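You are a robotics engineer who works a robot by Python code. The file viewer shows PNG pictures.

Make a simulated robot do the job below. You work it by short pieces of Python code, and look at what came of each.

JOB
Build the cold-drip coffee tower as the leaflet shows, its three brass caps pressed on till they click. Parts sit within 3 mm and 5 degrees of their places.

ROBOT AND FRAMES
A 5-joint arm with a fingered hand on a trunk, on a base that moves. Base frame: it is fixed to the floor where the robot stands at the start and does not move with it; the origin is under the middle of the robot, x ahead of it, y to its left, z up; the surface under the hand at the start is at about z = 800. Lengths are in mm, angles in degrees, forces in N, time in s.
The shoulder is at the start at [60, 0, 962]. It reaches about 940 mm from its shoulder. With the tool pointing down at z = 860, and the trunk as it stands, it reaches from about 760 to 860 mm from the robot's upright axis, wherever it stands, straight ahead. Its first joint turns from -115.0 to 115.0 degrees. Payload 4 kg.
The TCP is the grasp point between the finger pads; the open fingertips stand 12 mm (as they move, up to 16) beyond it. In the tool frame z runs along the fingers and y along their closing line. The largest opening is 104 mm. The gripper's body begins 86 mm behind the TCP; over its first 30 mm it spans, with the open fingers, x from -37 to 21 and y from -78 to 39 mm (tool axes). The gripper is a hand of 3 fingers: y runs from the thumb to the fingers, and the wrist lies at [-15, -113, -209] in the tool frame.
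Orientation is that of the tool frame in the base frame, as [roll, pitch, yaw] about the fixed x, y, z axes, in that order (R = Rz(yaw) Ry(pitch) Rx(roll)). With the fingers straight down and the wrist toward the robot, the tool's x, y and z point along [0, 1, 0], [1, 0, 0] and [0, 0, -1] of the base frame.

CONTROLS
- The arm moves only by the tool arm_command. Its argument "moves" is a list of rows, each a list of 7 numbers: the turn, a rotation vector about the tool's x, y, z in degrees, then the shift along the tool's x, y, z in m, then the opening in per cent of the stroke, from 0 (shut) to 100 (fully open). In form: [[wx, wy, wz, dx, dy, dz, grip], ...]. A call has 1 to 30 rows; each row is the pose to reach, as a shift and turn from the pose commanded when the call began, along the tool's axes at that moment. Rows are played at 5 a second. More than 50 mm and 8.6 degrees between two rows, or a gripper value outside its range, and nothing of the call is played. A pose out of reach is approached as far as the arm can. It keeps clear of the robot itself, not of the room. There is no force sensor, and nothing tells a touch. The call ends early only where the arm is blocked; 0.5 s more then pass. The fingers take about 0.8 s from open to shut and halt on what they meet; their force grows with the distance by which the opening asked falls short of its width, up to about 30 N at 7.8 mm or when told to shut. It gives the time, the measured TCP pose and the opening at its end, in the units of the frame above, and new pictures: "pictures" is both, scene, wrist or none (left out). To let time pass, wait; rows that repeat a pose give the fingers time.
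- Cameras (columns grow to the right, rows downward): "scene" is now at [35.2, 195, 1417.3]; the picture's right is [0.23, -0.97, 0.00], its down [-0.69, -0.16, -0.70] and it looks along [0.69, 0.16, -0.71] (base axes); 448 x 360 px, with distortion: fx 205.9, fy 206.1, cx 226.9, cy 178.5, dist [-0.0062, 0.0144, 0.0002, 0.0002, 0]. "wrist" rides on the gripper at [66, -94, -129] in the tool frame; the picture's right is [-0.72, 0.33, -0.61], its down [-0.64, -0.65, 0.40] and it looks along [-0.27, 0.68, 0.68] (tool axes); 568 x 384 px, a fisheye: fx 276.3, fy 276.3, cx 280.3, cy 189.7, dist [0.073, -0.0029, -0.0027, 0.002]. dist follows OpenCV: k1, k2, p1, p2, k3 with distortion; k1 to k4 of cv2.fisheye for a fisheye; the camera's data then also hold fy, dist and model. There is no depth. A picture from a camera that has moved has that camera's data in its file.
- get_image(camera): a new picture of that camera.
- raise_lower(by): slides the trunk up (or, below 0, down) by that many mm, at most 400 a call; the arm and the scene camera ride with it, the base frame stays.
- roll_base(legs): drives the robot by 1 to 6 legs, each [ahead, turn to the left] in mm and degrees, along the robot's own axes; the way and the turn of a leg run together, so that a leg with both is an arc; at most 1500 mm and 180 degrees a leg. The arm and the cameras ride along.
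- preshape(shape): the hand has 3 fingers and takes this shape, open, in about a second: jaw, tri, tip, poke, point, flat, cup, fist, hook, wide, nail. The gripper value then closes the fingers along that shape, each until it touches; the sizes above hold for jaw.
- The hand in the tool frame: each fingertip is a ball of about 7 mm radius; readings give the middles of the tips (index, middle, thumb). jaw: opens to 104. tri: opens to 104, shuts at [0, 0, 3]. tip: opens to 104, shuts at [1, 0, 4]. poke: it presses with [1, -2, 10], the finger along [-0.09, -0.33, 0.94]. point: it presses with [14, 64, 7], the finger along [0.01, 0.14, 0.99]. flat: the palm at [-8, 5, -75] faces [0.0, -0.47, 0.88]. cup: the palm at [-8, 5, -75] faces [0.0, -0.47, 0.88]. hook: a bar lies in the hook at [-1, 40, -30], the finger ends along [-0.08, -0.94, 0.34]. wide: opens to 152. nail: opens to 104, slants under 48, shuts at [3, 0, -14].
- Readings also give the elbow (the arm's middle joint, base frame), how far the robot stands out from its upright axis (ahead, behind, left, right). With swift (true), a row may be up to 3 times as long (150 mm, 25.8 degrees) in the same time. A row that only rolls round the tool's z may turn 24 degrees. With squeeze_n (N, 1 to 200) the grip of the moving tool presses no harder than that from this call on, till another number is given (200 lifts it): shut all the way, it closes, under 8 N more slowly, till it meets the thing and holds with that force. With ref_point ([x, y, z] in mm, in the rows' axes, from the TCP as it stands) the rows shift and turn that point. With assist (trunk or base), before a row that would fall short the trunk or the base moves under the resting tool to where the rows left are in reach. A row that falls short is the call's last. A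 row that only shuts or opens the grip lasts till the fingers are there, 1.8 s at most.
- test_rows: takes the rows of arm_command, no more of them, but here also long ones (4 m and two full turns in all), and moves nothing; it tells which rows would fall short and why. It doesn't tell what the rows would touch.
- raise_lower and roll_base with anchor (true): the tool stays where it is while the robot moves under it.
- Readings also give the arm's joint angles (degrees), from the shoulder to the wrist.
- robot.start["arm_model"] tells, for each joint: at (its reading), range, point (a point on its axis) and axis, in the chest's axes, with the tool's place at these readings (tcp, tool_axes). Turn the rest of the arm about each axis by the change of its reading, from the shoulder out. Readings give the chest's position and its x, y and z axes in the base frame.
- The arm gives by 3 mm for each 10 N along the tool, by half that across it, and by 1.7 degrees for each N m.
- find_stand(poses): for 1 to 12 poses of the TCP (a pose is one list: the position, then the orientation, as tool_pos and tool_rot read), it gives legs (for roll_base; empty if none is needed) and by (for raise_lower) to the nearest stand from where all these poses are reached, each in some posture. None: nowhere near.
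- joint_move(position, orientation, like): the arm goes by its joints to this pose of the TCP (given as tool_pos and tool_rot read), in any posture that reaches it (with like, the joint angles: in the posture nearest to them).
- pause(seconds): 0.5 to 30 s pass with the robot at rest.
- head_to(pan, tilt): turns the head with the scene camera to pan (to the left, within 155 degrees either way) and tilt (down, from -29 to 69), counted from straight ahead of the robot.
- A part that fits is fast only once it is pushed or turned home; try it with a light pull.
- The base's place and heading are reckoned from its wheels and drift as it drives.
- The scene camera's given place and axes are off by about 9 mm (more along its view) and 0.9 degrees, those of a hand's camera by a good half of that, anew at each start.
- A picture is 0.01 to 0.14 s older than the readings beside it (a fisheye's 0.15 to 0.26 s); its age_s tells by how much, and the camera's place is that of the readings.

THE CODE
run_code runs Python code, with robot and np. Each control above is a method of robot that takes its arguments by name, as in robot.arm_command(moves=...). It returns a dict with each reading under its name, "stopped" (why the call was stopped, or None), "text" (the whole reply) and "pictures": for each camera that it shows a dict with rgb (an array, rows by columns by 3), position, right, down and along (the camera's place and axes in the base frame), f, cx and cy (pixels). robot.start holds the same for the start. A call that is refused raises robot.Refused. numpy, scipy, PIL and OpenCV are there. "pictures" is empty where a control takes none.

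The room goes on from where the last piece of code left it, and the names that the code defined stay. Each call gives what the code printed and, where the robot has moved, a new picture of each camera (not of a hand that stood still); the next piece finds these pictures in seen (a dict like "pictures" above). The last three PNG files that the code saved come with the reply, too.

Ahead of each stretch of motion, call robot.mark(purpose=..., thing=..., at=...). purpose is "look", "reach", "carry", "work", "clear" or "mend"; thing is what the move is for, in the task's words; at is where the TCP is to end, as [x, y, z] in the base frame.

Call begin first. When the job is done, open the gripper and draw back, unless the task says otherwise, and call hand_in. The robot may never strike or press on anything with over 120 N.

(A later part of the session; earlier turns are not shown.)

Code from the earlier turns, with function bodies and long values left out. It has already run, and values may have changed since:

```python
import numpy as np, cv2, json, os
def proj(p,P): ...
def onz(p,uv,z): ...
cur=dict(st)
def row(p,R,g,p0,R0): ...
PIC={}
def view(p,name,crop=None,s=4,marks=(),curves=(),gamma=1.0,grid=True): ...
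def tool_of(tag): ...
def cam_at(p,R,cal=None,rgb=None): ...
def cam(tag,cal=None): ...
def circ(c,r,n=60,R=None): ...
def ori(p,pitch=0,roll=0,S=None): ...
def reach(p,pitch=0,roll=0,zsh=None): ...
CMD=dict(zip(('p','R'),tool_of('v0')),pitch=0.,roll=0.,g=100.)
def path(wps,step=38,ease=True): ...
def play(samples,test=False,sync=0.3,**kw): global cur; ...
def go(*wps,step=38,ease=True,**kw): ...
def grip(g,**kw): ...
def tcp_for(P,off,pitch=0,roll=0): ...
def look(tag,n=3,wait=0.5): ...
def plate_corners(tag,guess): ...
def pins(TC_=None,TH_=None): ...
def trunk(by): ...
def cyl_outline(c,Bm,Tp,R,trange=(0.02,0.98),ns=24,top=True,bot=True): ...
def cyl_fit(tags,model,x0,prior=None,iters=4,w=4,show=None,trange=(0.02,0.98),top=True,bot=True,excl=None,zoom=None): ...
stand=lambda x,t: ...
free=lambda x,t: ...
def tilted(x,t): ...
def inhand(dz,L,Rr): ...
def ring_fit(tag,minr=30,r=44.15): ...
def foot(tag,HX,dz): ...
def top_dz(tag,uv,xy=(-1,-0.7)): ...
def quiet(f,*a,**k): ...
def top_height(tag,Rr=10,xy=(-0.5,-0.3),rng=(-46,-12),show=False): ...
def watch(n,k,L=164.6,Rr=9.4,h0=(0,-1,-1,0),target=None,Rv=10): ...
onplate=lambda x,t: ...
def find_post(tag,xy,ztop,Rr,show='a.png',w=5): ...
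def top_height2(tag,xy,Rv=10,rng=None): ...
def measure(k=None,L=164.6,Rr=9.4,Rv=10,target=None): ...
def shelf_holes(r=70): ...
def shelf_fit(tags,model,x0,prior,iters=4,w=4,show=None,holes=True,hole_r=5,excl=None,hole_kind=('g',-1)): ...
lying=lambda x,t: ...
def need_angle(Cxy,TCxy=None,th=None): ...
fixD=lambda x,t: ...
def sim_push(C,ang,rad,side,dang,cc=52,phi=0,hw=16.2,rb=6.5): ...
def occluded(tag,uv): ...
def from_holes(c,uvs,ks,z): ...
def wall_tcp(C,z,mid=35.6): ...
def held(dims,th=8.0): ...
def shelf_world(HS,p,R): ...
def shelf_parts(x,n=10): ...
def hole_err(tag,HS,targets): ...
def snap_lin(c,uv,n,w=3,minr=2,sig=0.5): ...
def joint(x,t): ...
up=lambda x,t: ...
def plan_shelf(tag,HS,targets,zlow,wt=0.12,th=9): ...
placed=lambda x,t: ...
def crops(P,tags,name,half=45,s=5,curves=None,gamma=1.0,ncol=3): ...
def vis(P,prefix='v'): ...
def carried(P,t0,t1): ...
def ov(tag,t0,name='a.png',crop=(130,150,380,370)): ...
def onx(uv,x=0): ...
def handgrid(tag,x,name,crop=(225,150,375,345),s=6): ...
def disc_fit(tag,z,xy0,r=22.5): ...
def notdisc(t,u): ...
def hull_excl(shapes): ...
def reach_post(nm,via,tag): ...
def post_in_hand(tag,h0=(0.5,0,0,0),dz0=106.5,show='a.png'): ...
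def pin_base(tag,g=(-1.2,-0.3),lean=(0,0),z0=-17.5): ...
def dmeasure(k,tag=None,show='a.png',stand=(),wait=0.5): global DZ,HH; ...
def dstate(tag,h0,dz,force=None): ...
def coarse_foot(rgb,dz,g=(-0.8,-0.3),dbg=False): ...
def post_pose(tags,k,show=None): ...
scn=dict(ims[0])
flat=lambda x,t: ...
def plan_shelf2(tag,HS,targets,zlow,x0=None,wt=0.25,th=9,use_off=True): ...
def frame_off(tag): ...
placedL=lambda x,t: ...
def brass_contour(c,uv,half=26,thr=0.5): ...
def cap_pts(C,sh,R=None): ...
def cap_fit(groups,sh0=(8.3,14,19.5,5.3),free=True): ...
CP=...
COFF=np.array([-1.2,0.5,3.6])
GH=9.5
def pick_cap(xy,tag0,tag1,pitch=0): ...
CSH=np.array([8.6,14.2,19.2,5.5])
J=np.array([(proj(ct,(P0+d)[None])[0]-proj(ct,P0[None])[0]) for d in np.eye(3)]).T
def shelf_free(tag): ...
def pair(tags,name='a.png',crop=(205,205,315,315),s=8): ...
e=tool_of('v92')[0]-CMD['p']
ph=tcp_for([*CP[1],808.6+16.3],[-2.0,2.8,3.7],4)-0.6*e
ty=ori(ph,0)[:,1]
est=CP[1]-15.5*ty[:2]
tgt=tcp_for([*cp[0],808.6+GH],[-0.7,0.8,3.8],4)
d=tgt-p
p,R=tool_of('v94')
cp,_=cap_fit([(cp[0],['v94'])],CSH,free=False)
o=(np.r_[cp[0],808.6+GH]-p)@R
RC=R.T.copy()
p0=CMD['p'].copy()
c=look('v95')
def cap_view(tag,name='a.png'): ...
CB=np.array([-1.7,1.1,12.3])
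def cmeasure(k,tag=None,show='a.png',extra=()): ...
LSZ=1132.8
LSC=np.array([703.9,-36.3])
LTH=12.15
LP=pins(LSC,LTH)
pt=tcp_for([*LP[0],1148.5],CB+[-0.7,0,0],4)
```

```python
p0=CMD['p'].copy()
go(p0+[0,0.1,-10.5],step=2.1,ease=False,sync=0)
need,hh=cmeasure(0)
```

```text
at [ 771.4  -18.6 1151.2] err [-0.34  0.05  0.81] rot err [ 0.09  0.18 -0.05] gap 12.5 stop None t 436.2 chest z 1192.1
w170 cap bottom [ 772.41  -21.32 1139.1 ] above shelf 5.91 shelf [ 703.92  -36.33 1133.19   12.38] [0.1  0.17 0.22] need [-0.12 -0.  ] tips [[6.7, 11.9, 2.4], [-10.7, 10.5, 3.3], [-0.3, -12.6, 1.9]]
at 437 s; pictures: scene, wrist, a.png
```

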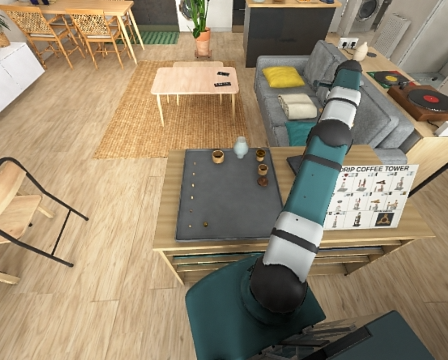

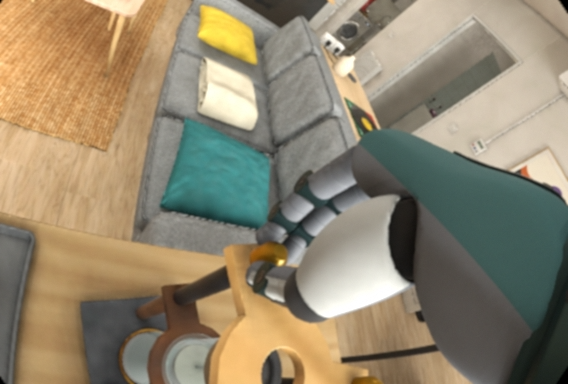

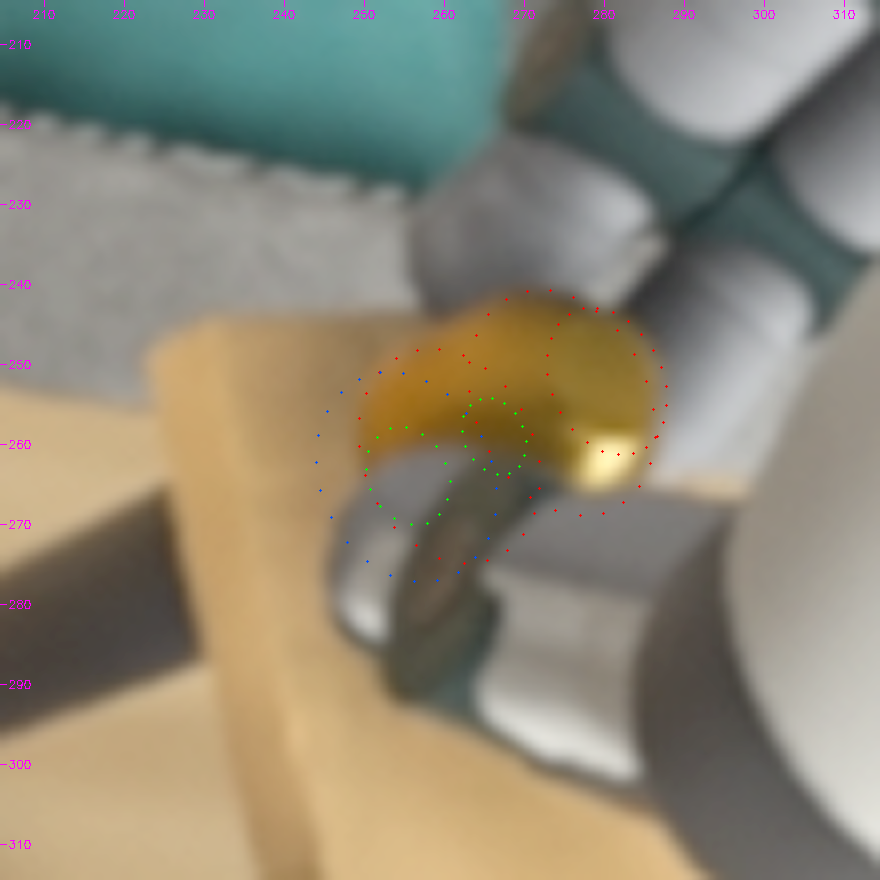

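```python
def shelf_free(tag):
    p,R=tool_of(tag); sh=[cap_pts(p+R@CB,CSH,R@RC)]+[cap_pts(np.r_[LP[j],LSZ],CSH) for j in range(3)]
    x=quiet(shelf_fit,[tag],placedL,[*LSC,LSZ,LTH,0,0],np.array([2,2,3,0.7,3,3]),holes=False,excl=hull_excl(sh),w=3)
    C,Rw=placedL(x,tag)[:2]; H=C+shelf_holes(70.1)@Rw.T; print(tag,'TCP',p.round(2),'shelf',x.round(2),'hole z',H[:,2].round(2),'sd',shelf_fit.sd.round(2)); return x
def press_and_pull(k,hh):
    robot.mark(purpose='work',thing='brass cap',at=(CMD['p']+[0,0,-hh]).tolist())
    p0=CMD['p'].copy()
    go(p0+[0,0,-hh-8.5],step=2,ease=False,sync=0,squeeze_n=22)
    t1=f'w{len(PIC)}'; look(t1,n=3); cmeasure(k,t1,show=None); shelf_free(t1); z=tool_of(t1)[0][2]
    go(np.r_[p0[:2],z+3.5],step=3,ease=False,sync=0)
    t2=f'w{len(PIC)}'; look(t2,n=3); shelf_free(t2); pair([t1,t2]); return np.r_[p0[:2],z]
seat=press_and_pull(0,hh)
```

```text
at [ 771.6  -17.9 1146. ] err [-0.14  0.75 10.02] rot err [-0.05 -0.31 -0.05] gap 12.4 stop None t 438.5 chest z 1192.5
w171 cap bottom [ 772.13  -20.29 1133.68] above shelf 0.74 shelf [ 704.44  -35.37 1132.94   12.27] [0.1  0.18 0.22] need [ 0.71 -0.21] tips [[5.7, 13.2, 3.6], [-10.7, 12.9, 2.2], [0.3, -11.2, 2.4]]
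w171 TCP [ 771.12  -17.86 1145.87] shelf [ 704.5   -35.3  1133.16   12.06   -0.18    0.55] hole z [1132.46 1133.45 1133.58] sd [0.15 0.24 0.38 0.18 0.27 0.48]
at [ 771.3  -18.6 1150. ] err [-0.44  0.05  0.63] rot err [ 0.09  0.18 -0.25] gap 12.3 stop None t 440.5 chest z 1192.0
w172 TCP [ 771.28  -18.18 1149.65] shelf [ 704.06  -34.97 1134.42   11.8     0.49   -0.92] hole z [1135.65 1134.12 1133.5 ] sd [0.15 0.24 0.37 0.17 0.27 0.49]
at 441 s; pictures: scene, wrist, a.png
```

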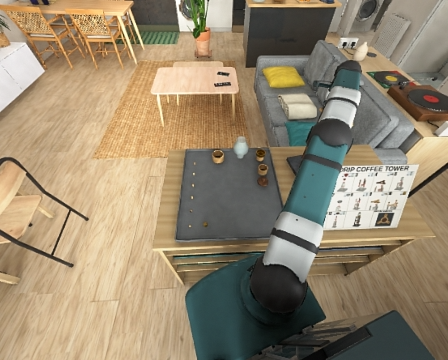

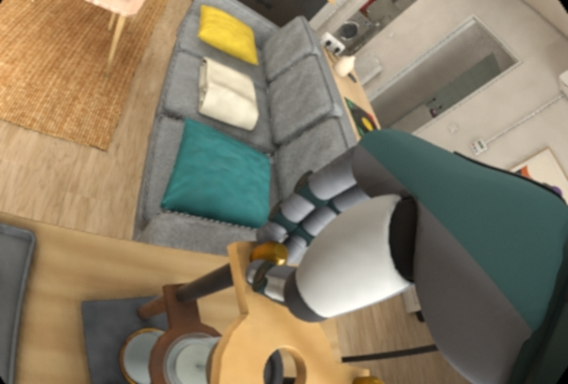

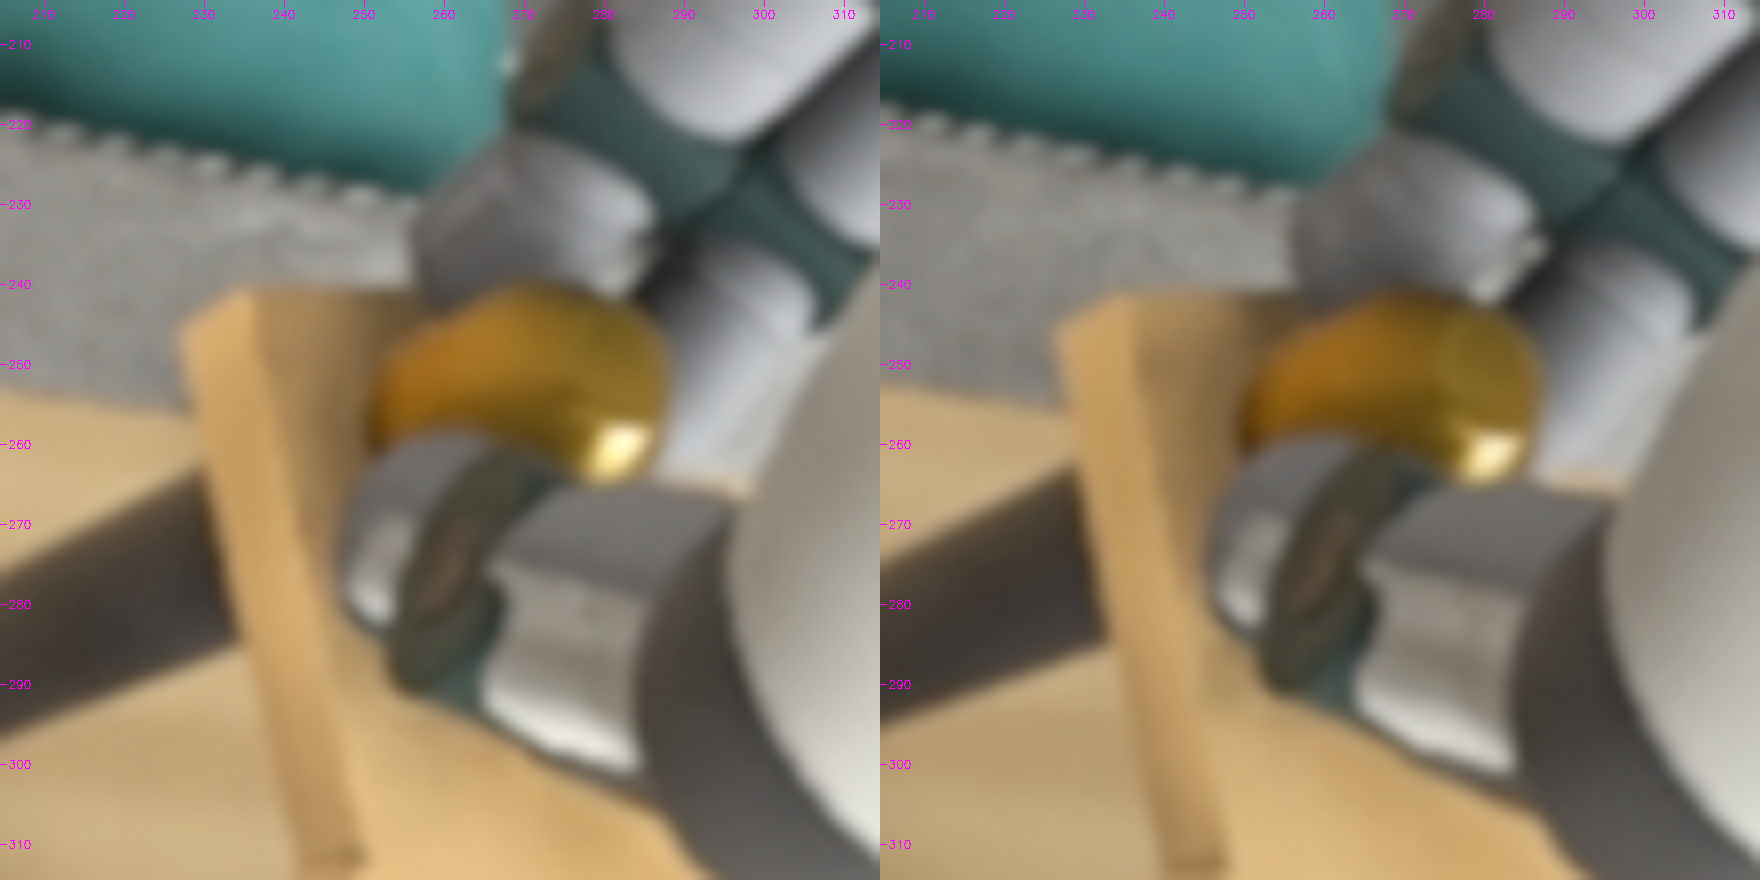

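```python
go(seat+[0,0,-1.5],step=2.5,ease=False,sync=0)
robot.mark(purpose='clear',thing='brass cap',at=(seat+[0,0,45]).tolist())
grip(24,squeeze_n=200)
go(dict(p=seat+[-3,2,45],g=26),sync=0.15)
c=look('v96'); x=shelf_free('v96')
view(c,'b.png',(190,220,290,320),8,gamma=0.8,curves=[proj(c,cap_pts(np.r_[pins(x[:2],x[3])[0],x[2]],CSH))])
for pt_ in (0,-2,-4,3):
    pg=tcp_for([*CP[2],808.6+GH],COFF,pt_)
    rows=[[float(v) for v in row(q,ori(q,pt_,0),30,CMD['p'],CMD['R'])] for q in (np.array([600,300,1100.]),pg+[0,0,100],pg+[0,0,40],pg)]
    print(pt_,robot.test_rows(moves=rows)['text'])
print(robot.start['arm_model'])
```

```text
at [ 770.4  -18.8 1146.9] err [-1.34 -0.15  2.53] rot err [-0.   -0.    0.05] gap 12.7 stop None t 441.8 chest z 1192.1
gap 29.6 tips [[6.0, 19.5, 2.8], [-11.4, 19.4, 3.3], [-0.5, -20.8, 2.4]] pos [770.0, -18.8, 1149.5] [176.0, -0.1, 62.3] None
at [ 767.9  -15.8 1191.7] err [-0.84  0.85  0.83] rot err [ 0.09 -0.05 -0.08] gap 26.1 stop None t 444.4 chest z 1192.0
v96 TCP [ 768.    -16.14 1191.83] shelf [ 703.52  -35.6  1132.66   12.18    0.13    0.22] hole z [1132.43 1132.95 1132.59] sd [0.16 0.25 0.49 0.19 0.34 0.56]
0 would fall short: row 2, 3 (row 2: the arm can't take that pose from this posture; short by 237.0 mm and 23.0 degrees; another posture of the arm reaches the last pose; with assist the robot looks for a place from which the rows are in reach)
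fingertips at the last pose, as now bent (base frame): [[389.0, 537.0, 818.0], [397.0, 522.0, 818.0], [354.0, 511.0, 819.0]]
-2 would fall short: row 2 (row 2: the arm can't take that pose from this posture; short by 213.0 mm and 21.0 degrees; another posture of the arm reaches the last pose; with assist the robot looks for a place from which the rows are in reach)
fingertips at the last pose, as now bent (base frame): [[389.0, 537.0, 817.0], [397.0, 522.0, 817.0], [354.0, 511.0, 819.0]]
-4 would fall short: row 2 (row 2: the arm can't take that pose from this posture; short by 191.0 mm and 19.0 degrees; another posture of the arm reaches the last pose; with assist the robot looks for a place from which the rows are in reach)
fingertips at the last pose, as now bent (base frame): [[389.0, 537.0, 816.0], [397.0, 522.0, 816.0], [354.0, 511.0, 820.0]]
3 would fall short: row 2, 3 (row 2: the arm can't take that pose from this posture; short by 272.0 mm and 26.0 degrees; another posture of the arm reaches the last pose; with assist the robot looks for a place from which the rows are in reach)
fingertips at the last pose, as now bent (base frame): [[389.0, 537.0, 819.0], [397.0, 522.0, 819.0], [354.0, 511.0, 818.0]]
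{'at': [1.13, 20.81, 0.0, 81.18, 0.0, 41.01, -0.92], 'range': [[-112.0, 112.0], [-18.0, 155.0], [0.0, 0.0], [2.0, 147.0], [0.0, 0.0], [-115.0, 115.0], [-172.0, 172.0]], 'point': [[60.0, -0.1, -99.9], [60.0, -0.1, 0.1], [96.1, -0.8, 95.2], [215.4, -3.2, 304.0], [334.2, -5.5, 317.0], [570.0, -10.1, 266.9], [612.1, -11.0, 211.0]], 'axis': [[0.0, 0.0001, -1.0], [0.0197, 0.9998, 0.0001], [0.0, 0.0, 0.0], [0.0197, 0.9998, 0.0001], [0.0, 0.0, 0.0], [0.0197, 0.9998, 0.0001], [0.6018, -0.0118, -0.7986]], 'slides': [False, False, False, False, False, False, False], 'tcp': [683.6, 2.2, 57.6], 'tool_axes': [[0.0069, 0.9999, -0.0096], [1.0, -0.0069, 0.0], [0.0, -0.0096, -1.0]]}
at 445 s; pictures: scene, wrist, b.png
```

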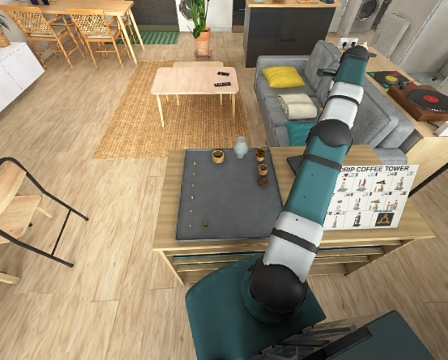

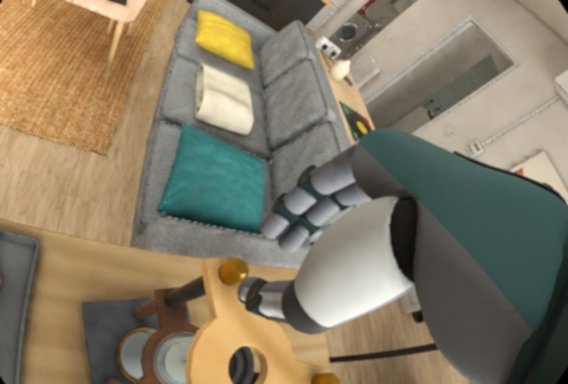

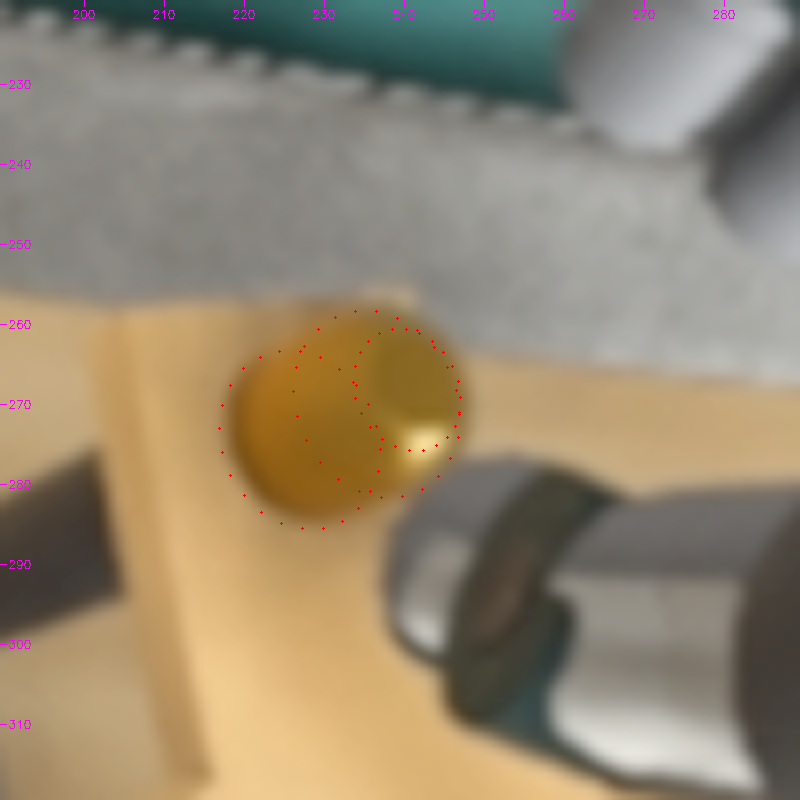

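```python
pg=tcp_for([*CP[2],808.6+GH],COFF,-1.5)
wps=[dict(p=[735,90,1195],pitch=2),dict(p=[560,400,1020],pitch=0,g=32),dict(p=[440,510,900],pitch=-1.5),dict(p=pg+[10,2,42]),dict(p=pg+[0,0,28])]
S=path(wps); print(len(S),min(reach(s[:3],s[3]) for s in S)); play(S,test=True)
```

```text
23 286.96759514296076
every row is in reach
fingertips at the last pose, as now bent (base frame): [[389.0, 537.0, 845.0], [397.0, 522.0, 845.0], [354.0, 511.0, 847.0]]
at 445 s; pictures: scene, wrist
```

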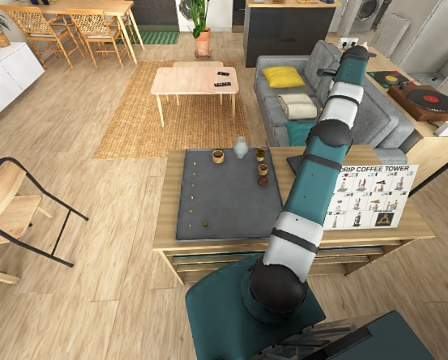

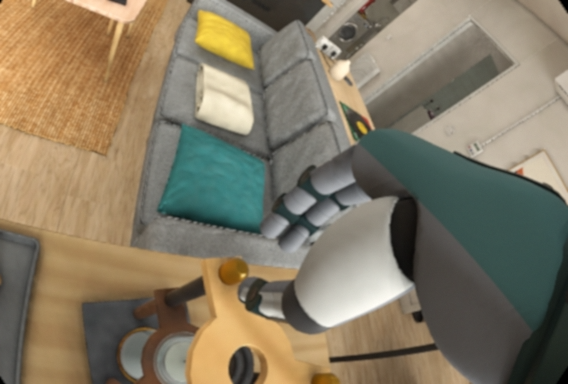

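```python
print(onz(scn,[[205,238.5],[205,240]],820))
robot.mark(purpose='reach',thing='brass cap',at=pg.tolist())
go(*wps,sync=0.15)
c=look('v97')
cp,_=cap_fit([(CP[2],['v97'])],CSH,free=False); print(cur['joint angles'])
view(c,'a.png',(130,200,330,384),5,gamma=0.7,curves=[proj(c,cap_pts(np.r_[cp[0],808.6],CSH))]+[proj(c,np.array([[x_,y,z] for y in np.arange(480,600,4.)])) for x_,z in [(330,808.6),(320,808.6)]])
```

```text
[[308.99 540.34 820.  ]
 [302.66 540.06 820.  ]]
at [374.7 519.5 850.3] err [ 1.04 -2.03  0.59] rot err [-0.    0.   -0.22] gap 30.8 stop None t 450.1 chest z 1192.0
[374.84 521.06   8.6   14.2   19.2    5.5 ] rms 1.05 ['v97']
[-9.4, 42.0, 0.0, 144.0, 0.0, -41.6, 0.0]
at 451 s; pictures: scene, wrist, a.png
```

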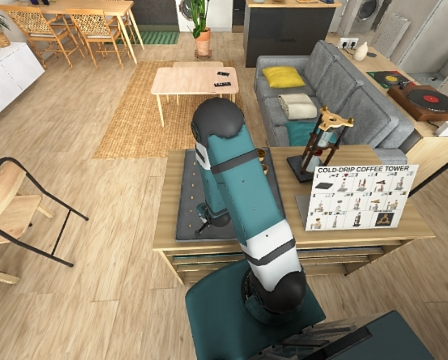

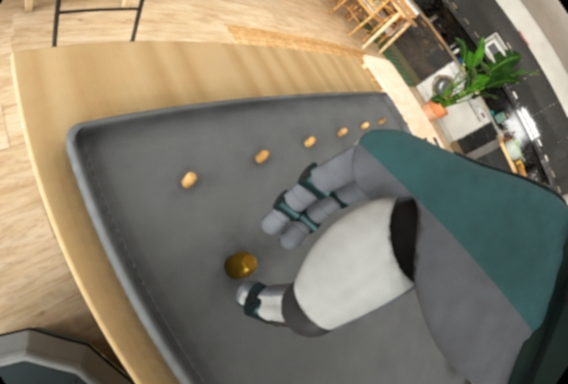

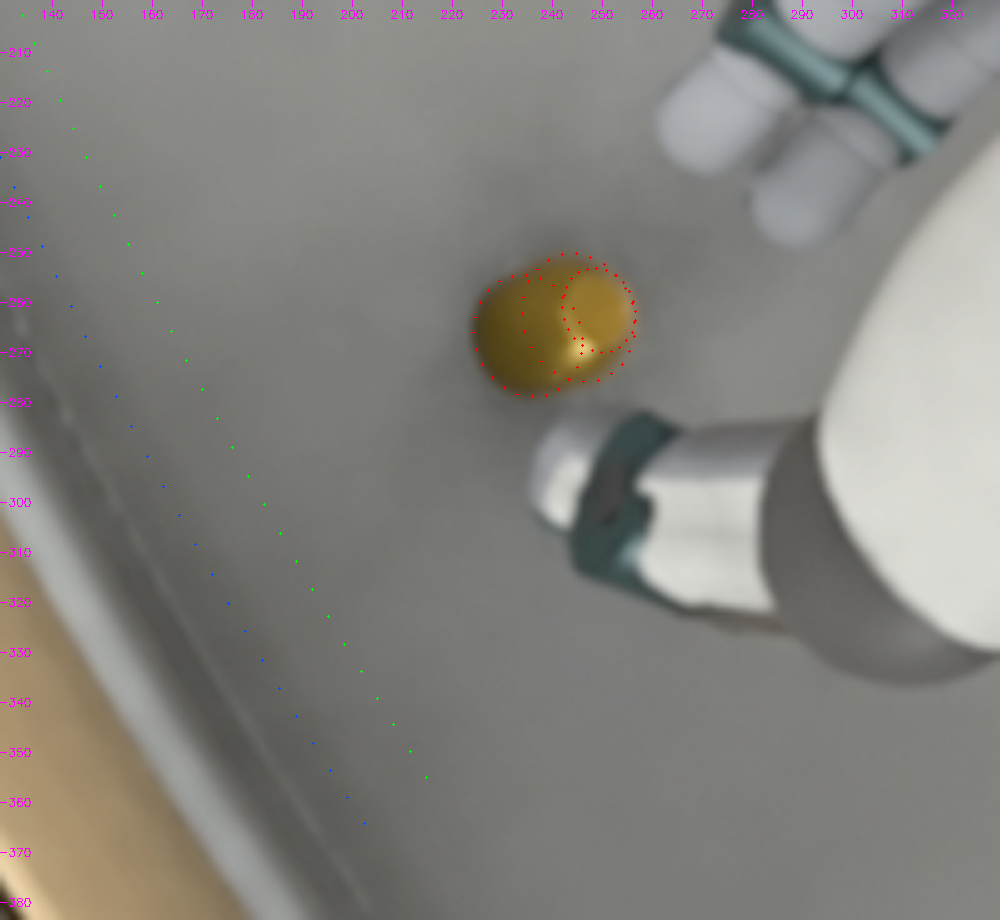

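```python
COFF=np.array([-0.7,0.7,3.7])
o=pick_cap(cp[0],'v97','v98',pitch=-1.5)
```

```text
offset [ 0.36 -1.64  0.72]
at [375.6 521.8 821.2] err [ 1.81 -0.41 -0.26] rot err [ 0.09  0.05 -0.11] gap 26.2 stop None t 451.9 chest z 1192.0
[374.12 520.75   8.6   14.2   19.2    5.5 ] rms 1.14 ['v98']
cap in tool [-0.7   0.07  3.13] [[5.6, 19.5, 4.3], [-11.1, 21.1, 4.5], [-0.9, -21.9, 3.6]]
at 452 s; pictures: scene, wrist, a.png
```

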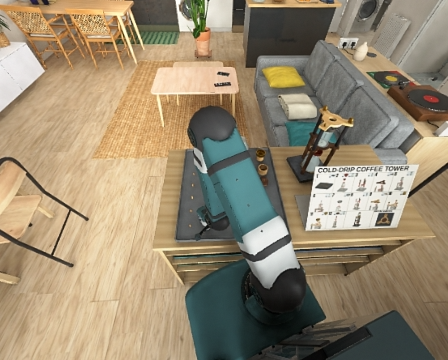

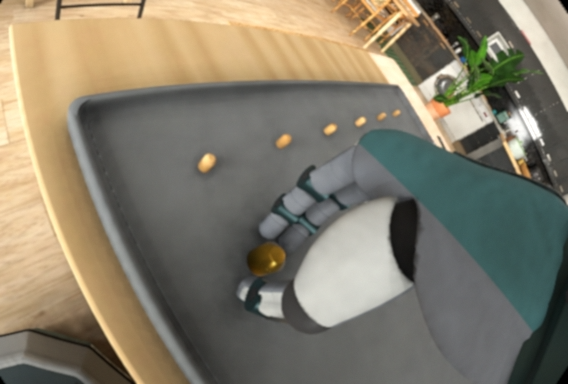

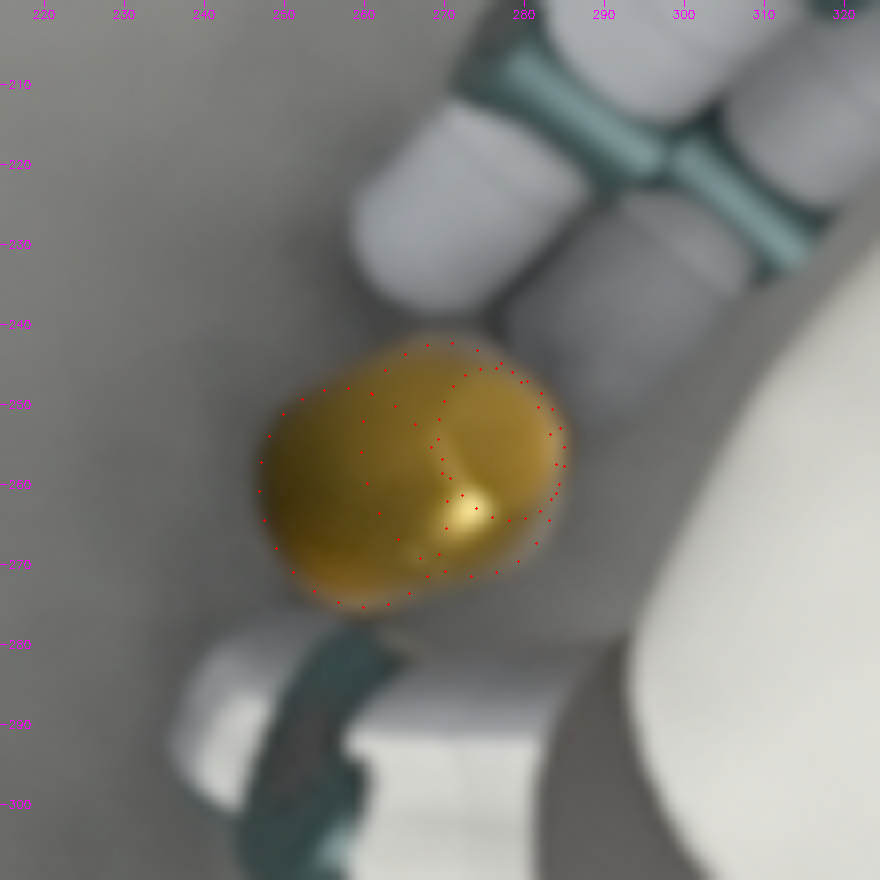

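```python
p,R=tool_of('v98'); RC=R.T.copy(); CB=np.array([-1.5,0.9,12.6])
r=grip(9,squeeze_n=14)
pt=tcp_for([*LP[1],1148.5],CB,-1.5)
robot.mark(purpose='carry',thing='brass cap',at=(pt+[0,0,-16]).tolist())
p0=CMD['p'].copy()
wps=[p0+[4,0,26],[440,505,895],[570,380,1040],[645,130,1190],pt+[-2,20,24],pt]
S=path([dict(p=w) for w in wps]); print(min(reach(s[:3],s[3]) for s in S))
go(*wps,sync=0.15)
need,hh=cmeasure(1)
```

```text
gap 8.8 tips [[6.6, 10.0, 4.4], [-11.1, 12.2, 3.6], [0.0, -14.1, 2.5]] pos [375.6, 521.9, 821.5] [-178.5, -0.1, 118.4] None
293.97977916674705
at [ 658.9   18.3 1161.7] err [1.74 1.12 0.58] rot err [0.   0.   0.35] gap 10.4 stop None t 458.9 chest z 1192.0
w176 cap bottom [ 657.98   16.43 1149.73] above shelf 16.43 shelf [ 703.91  -35.03 1133.3    12.25] [0.18 0.17 0.23] need [-1.14  0.36] tips [[6.6, 10.0, 4.4], [-11.1, 10.5, 3.9], [1.0, -15.3, 3.2]]
at 459 s; pictures: scene, wrist, a.png
```

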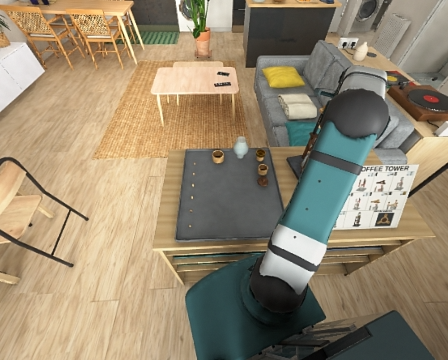

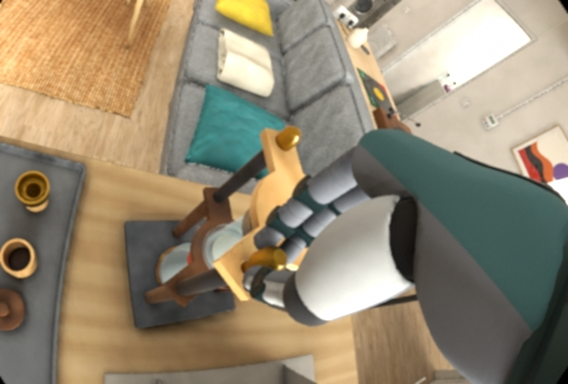

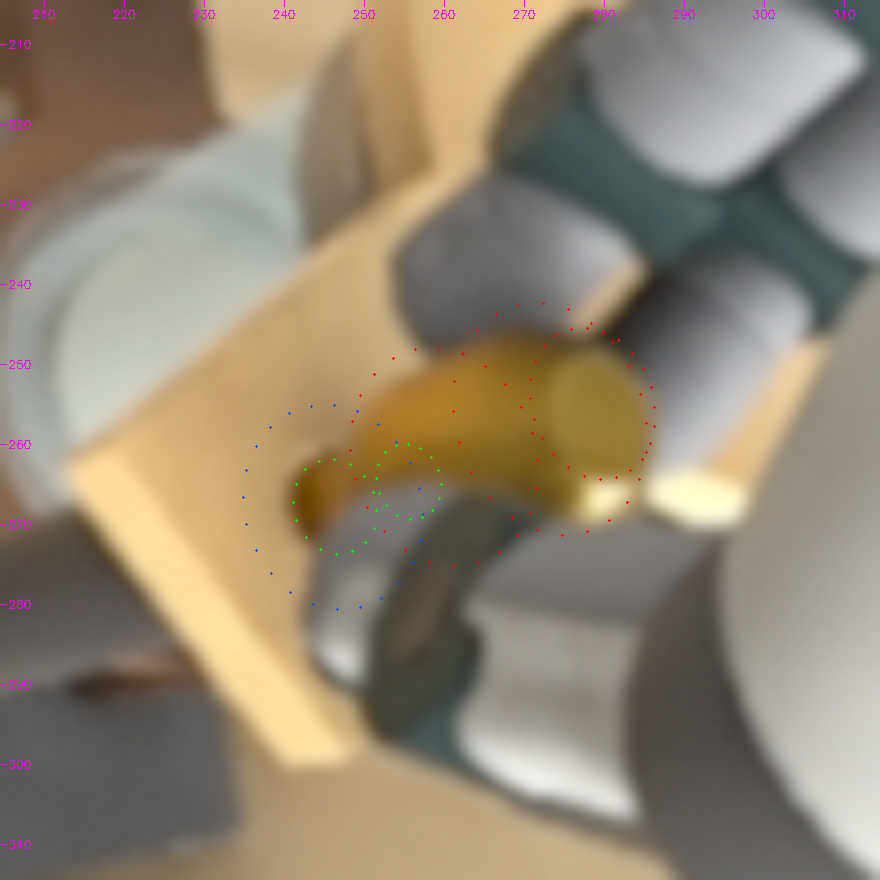

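```python
CB=CB+np.r_[np.linalg.solve(J[:,:2],[-0.2,2.7]),0]
need,hh=cmeasure(1,'w176',show=None); need=need+[-0.1,0.3]
p0=CMD['p'].copy()
go(p0+[need[0],need[1],-3],p0+[need[0],need[1],-11],step=2.1,ease=False,sync=0)
need,hh=cmeasure(1)
```

```text
w176 cap bottom [ 656.29   16.68 1149.78] above shelf 16.47 shelf [ 703.91  -35.03 1133.3    12.25] [0.18 0.17 0.23] need [0.55 0.1 ] tips [[6.6, 10.0, 4.4], [-11.1, 10.5, 3.9], [1.0, -15.3, 3.2]]
at [ 657.3   16.9 1151. ] err [-0.58 -0.85  0.79] rot err [0.   0.   0.28] gap 10.4 stop None t 461.0 chest z 1192.0
w177 cap bottom [ 655.73   16.11 1137.56] above shelf 4.46 shelf [ 702.94  -35.65 1133.1    12.3 ] [0.22 0.19 0.23] need [0.11 0.01] tips [[6.6, 10.0, 4.4], [-11.1, 10.5, 3.9], [1.0, -15.3, 3.2]]
at 461 s; pictures: scene, wrist, a.png
```

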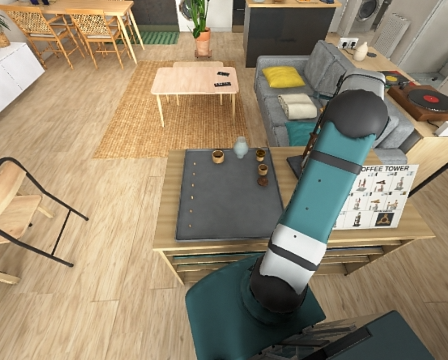

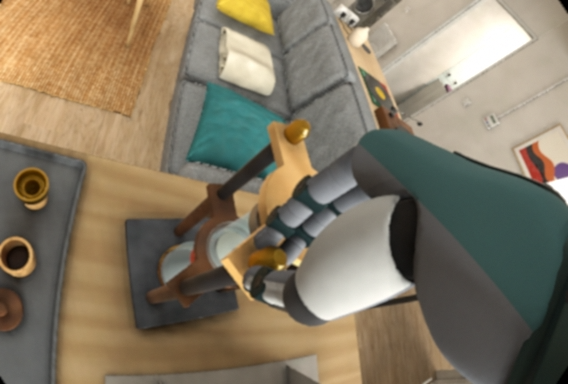

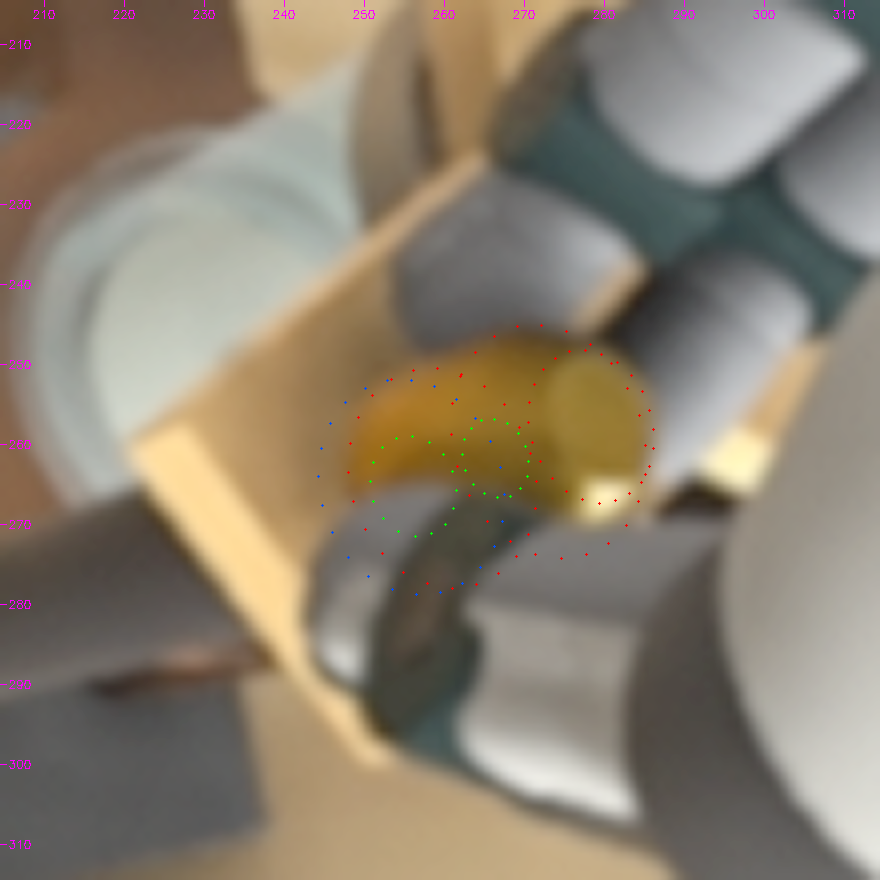

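```python
seat=press_and_pull(1,hh)
```

```text
at [ 658.9   19.1 1146.1] err [1.02 1.35 8.86] rot err [-0.21 -0.57  0.08] gap 9.5 stop None t 463.3 chest z 1193.3
w178 cap bottom [ 657.1    17.75 1133.34] above shelf 0.06 shelf [ 703.33  -33.78 1133.28   12.63] [0.23 0.2  0.23] need [-1.18 -0.03] tips [[6.6, 8.1, 3.6], [-10.6, 10.8, 3.2], [1.0, -15.3, 3.2]]
w178 TCP [ 658.9    19.13 1145.93] shelf [ 703.6   -33.81 1133.71   12.85   -1.12   -0.06] hole z [1133.47 1132.66 1134.99] sd [0.75 0.82 1.21 0.26 0.71 0.62]
at [ 657.6   16.9 1148.6] err [-0.28 -0.85 -0.83] rot err [0.05 0.09 0.28] gap 12.0 stop None t 465.5 chest z 1192.0
w179 TCP [ 657.95   17.17 1149.26] shelf [ 704.07  -35.78 1134.52   12.69    0.48    1.14] hole z [1133.3  1135.9  1134.38] sd [0.74 0.79 1.17 0.26 0.64 0.56]
at 466 s; pictures: scene, wrist, a.png
```

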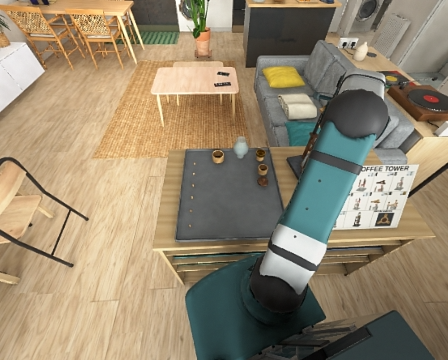

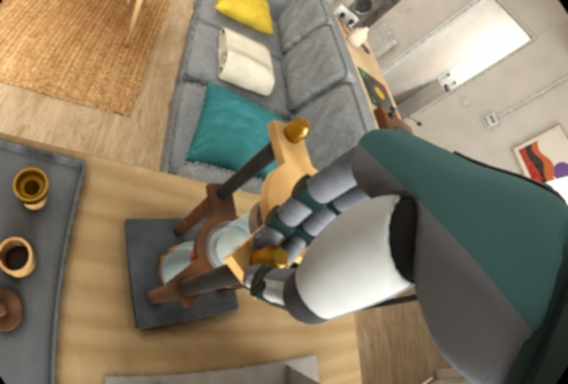

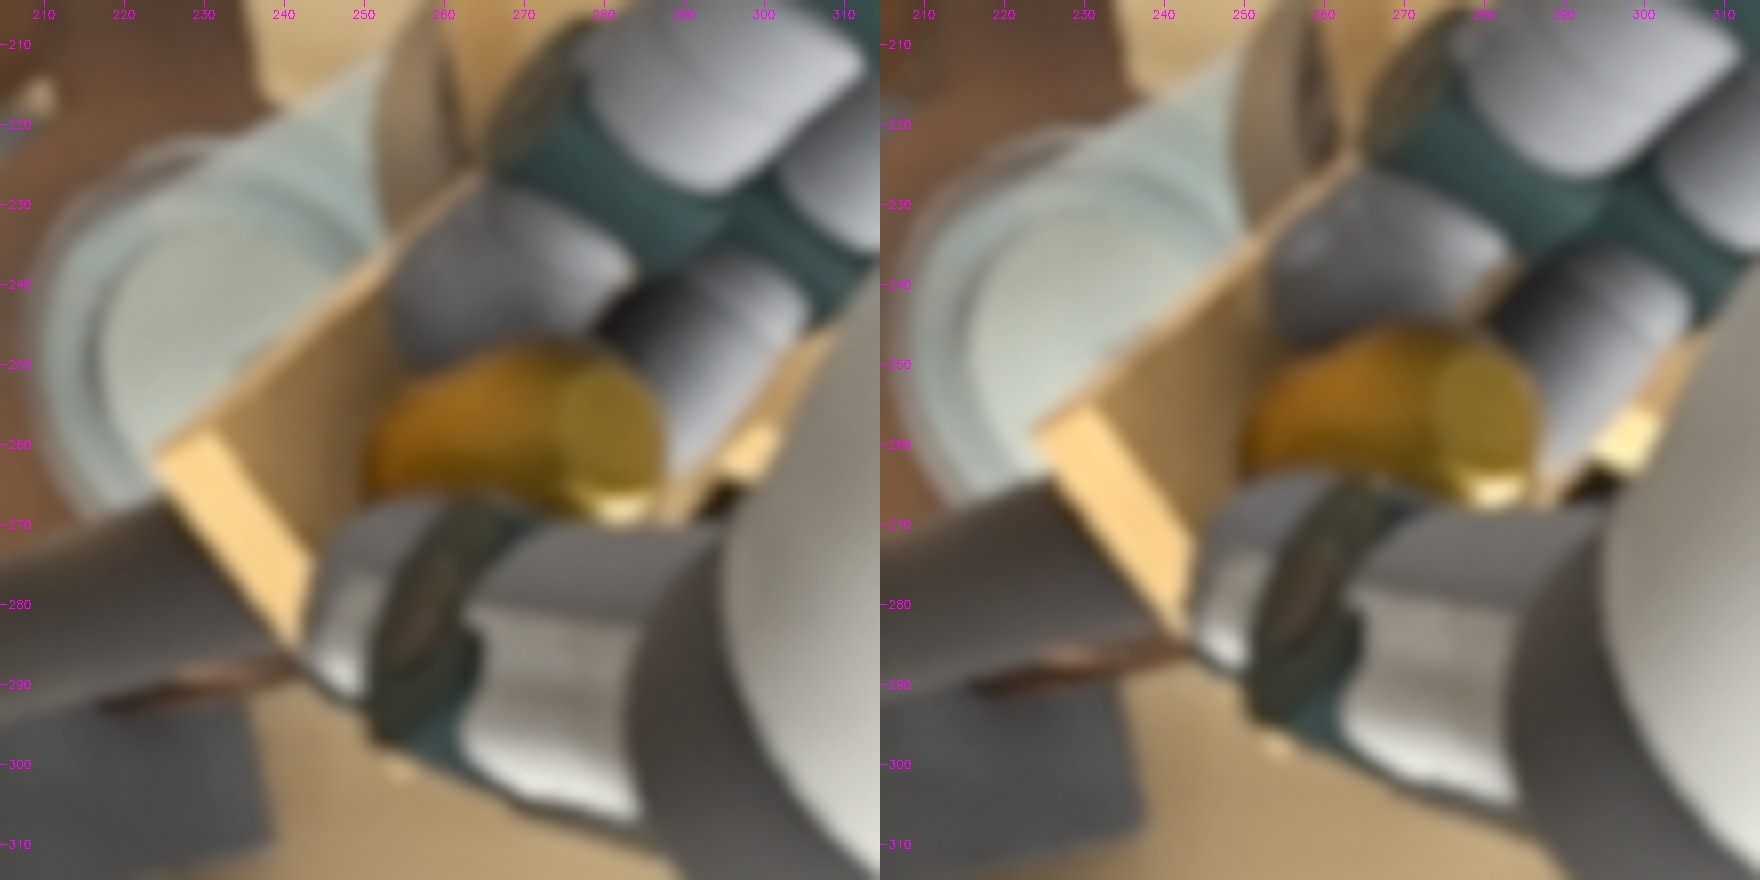

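```python
go(seat+[0,0,-1.0],step=2.5,ease=False,sync=0)
robot.mark(purpose='clear',thing='brass cap',at=(seat+[0,0,45]).tolist())
grip(24,squeeze_n=200)
go(dict(p=seat+[0,2,45],g=30,pitch=0),sync=0.15)
c=look('v99'); x=shelf_free('v99')
view(c,'b.png',(190,220,290,320),8,gamma=0.8,curves=[proj(c,cap_pts(np.r_[pins(x[:2],x[3])[1],x[2]],CSH))])
L=vis(np.array([784,225,850.]))+vis(np.array([784,225,850.]),'w'); L.sort(key=lambda o:o[1]); print(L[:24])
```

```text
at [ 658.5   17.9 1147.2] err [0.62 0.15 2.27] rot err [0.   0.   0.18] gap 9.7 stop None t 467.0 chest z 1192.1
gap 28.3 tips [[7.1, 22.4, 3.0], [-11.7, 20.1, 3.6], [0.2, -21.1, 2.7]] pos [658.1, 18.4, 1147.3] [-178.6, 0.0, 60.9] None
at [ 656.7   19.9 1189.4] err [-1.18  0.15 -1.53] rot err [0.23 0.21 0.03] gap 31.1 stop None t 469.7 chest z 1190.9
v99 TCP [ 656.72   20.15 1189.2 ] shelf [ 703.48  -34.39 1133.51   12.41   -1.01    0.38] hole z [1132.8  1132.91 1134.84] sd [0.34 0.46 0.94 0.16 0.63 0.49]
[('v13', 223, [295, 146], [619.0, 303.0, 979.0]), ('v11', 230, [289, 150], [616.0, 303.0, 988.0]), ('v12', 272, [250, 180], [615.0, 304.0, 1048.0]), ('v10', 288, [242, 186], [612.0, 304.0, 1068.0]), ('v5', 375, [175, 218], [626.0, 279.0, 1187.0]), ('v41', 407, [17, 165], [617.0, 108.0, 1203.0]), ('w144', 430, [21, 177], [618.0, 110.0, 1230.0]), ('v82', 435, [412, 134], [403.0, 413.0, 945.0]), ('w143', 437, [18, 179], [619.0, 107.0, 1237.0]), ('w142', 445, [19, 182], [620.0, 107.0, 1247.0]), ('w141', 449, [21, 183], [618.0, 108.0, 1251.0]), ('v1', 468, [386, 350], [554.0, 546.0, 1102.0]), ('w178', 468, [30, 188], [621.0, 111.0, 1275.0]), ('w179', 472, [31, 186], [621.0, 109.0, 1279.0]), ('w177', 473, [31, 186], [621.0, 109.0, 1279.0]), ('w176', 484, [32, 190], [622.0, 110.0, 1292.0]), ('v78', 493, [28, 198], [618.0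, 110.0, 1300.0]), ('v3', 495, [421, 342], [494.0, 563.0, 1067.0]), ('v99', 508, [33, 200], [618.0, 113.0, 1317.0]), ('v22', 515, [424, 372], [503.0, 594.0, 1075.0]), ('v23', 515, [424, 371], [500.0, 592.0, 1075.0]), ('v0', 596, [313, 374], [554.0, 573.0, 1276.0]), ('v37', 696, [423, 364], [273.0, 590.0, 1151.0])]
at 470 s; pictures: scene, wrist, b.png
```

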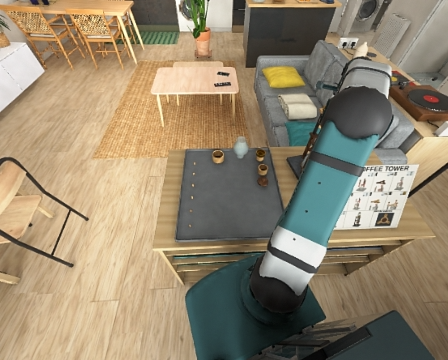

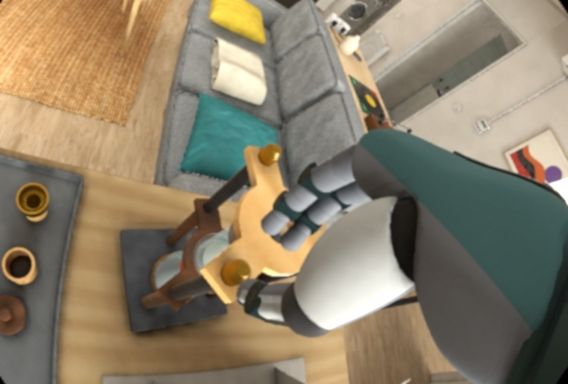

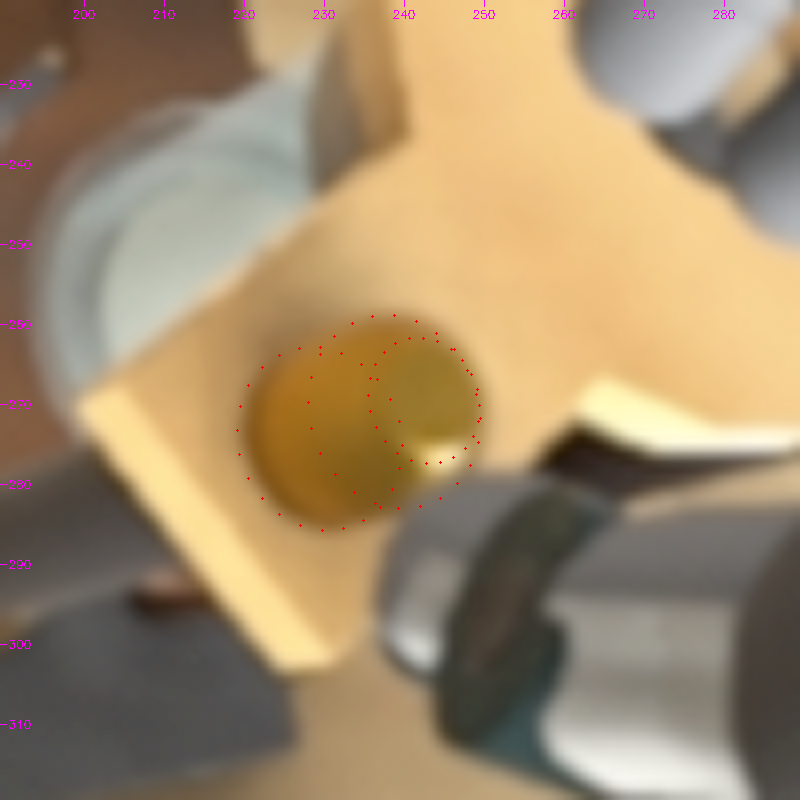

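```python
crops([784,225,842.],['v13','v11','v12','v10','v5','w144'],'a.png',half=50,s=6,gamma=0.75)
L=vis(np.array([805,337,865.])); L.sort(key=lambda o:o[1]); print([(o[0],o[1],o[2]) for o in L])
crops([805,337,865.],['v13','v12','v10','v5','v79','v81'],'b.png',half=75,s=4,gamma=0.9)
```

```text
[('v13', 220, [196, 35]), ('v11', 227, [192, 43]), ('v12', 265, [166, 93]), ('v54', 274, [347, 343]), ('v10', 281, [161, 104]), ('v55', 326, [296, 344]), ('v79', 355, [347, 108]), ('v80', 360, [394, 109]), ('v5', 372, [107, 159]), ('v82', 417, [373, 66]), ('v34', 418, [404, 366]), ('v35', 418, [404, 366]), ('v32', 420, [406, 366]), ('v33', 420, [405, 366]), ('v81', 422, [361, 76]), ('v83', 425, [353, 82]), ('v22', 448, [407, 315]), ('v23', 449, [408, 313]), ('v31', 464, [359, 366]), ('v24', 467, [416, 337]), ('v18', 469, [415, 338]), ('v19', 469, [415, 338]), ('v20', 469, [415, 338]), ('v21', 469, [415, 338]), ('v25', 489, [391, 339]), ('v17', 509, [375, 343]), ('v37', 655, [417, 316])]
at 470 s; pictures: a.png, b.png
```

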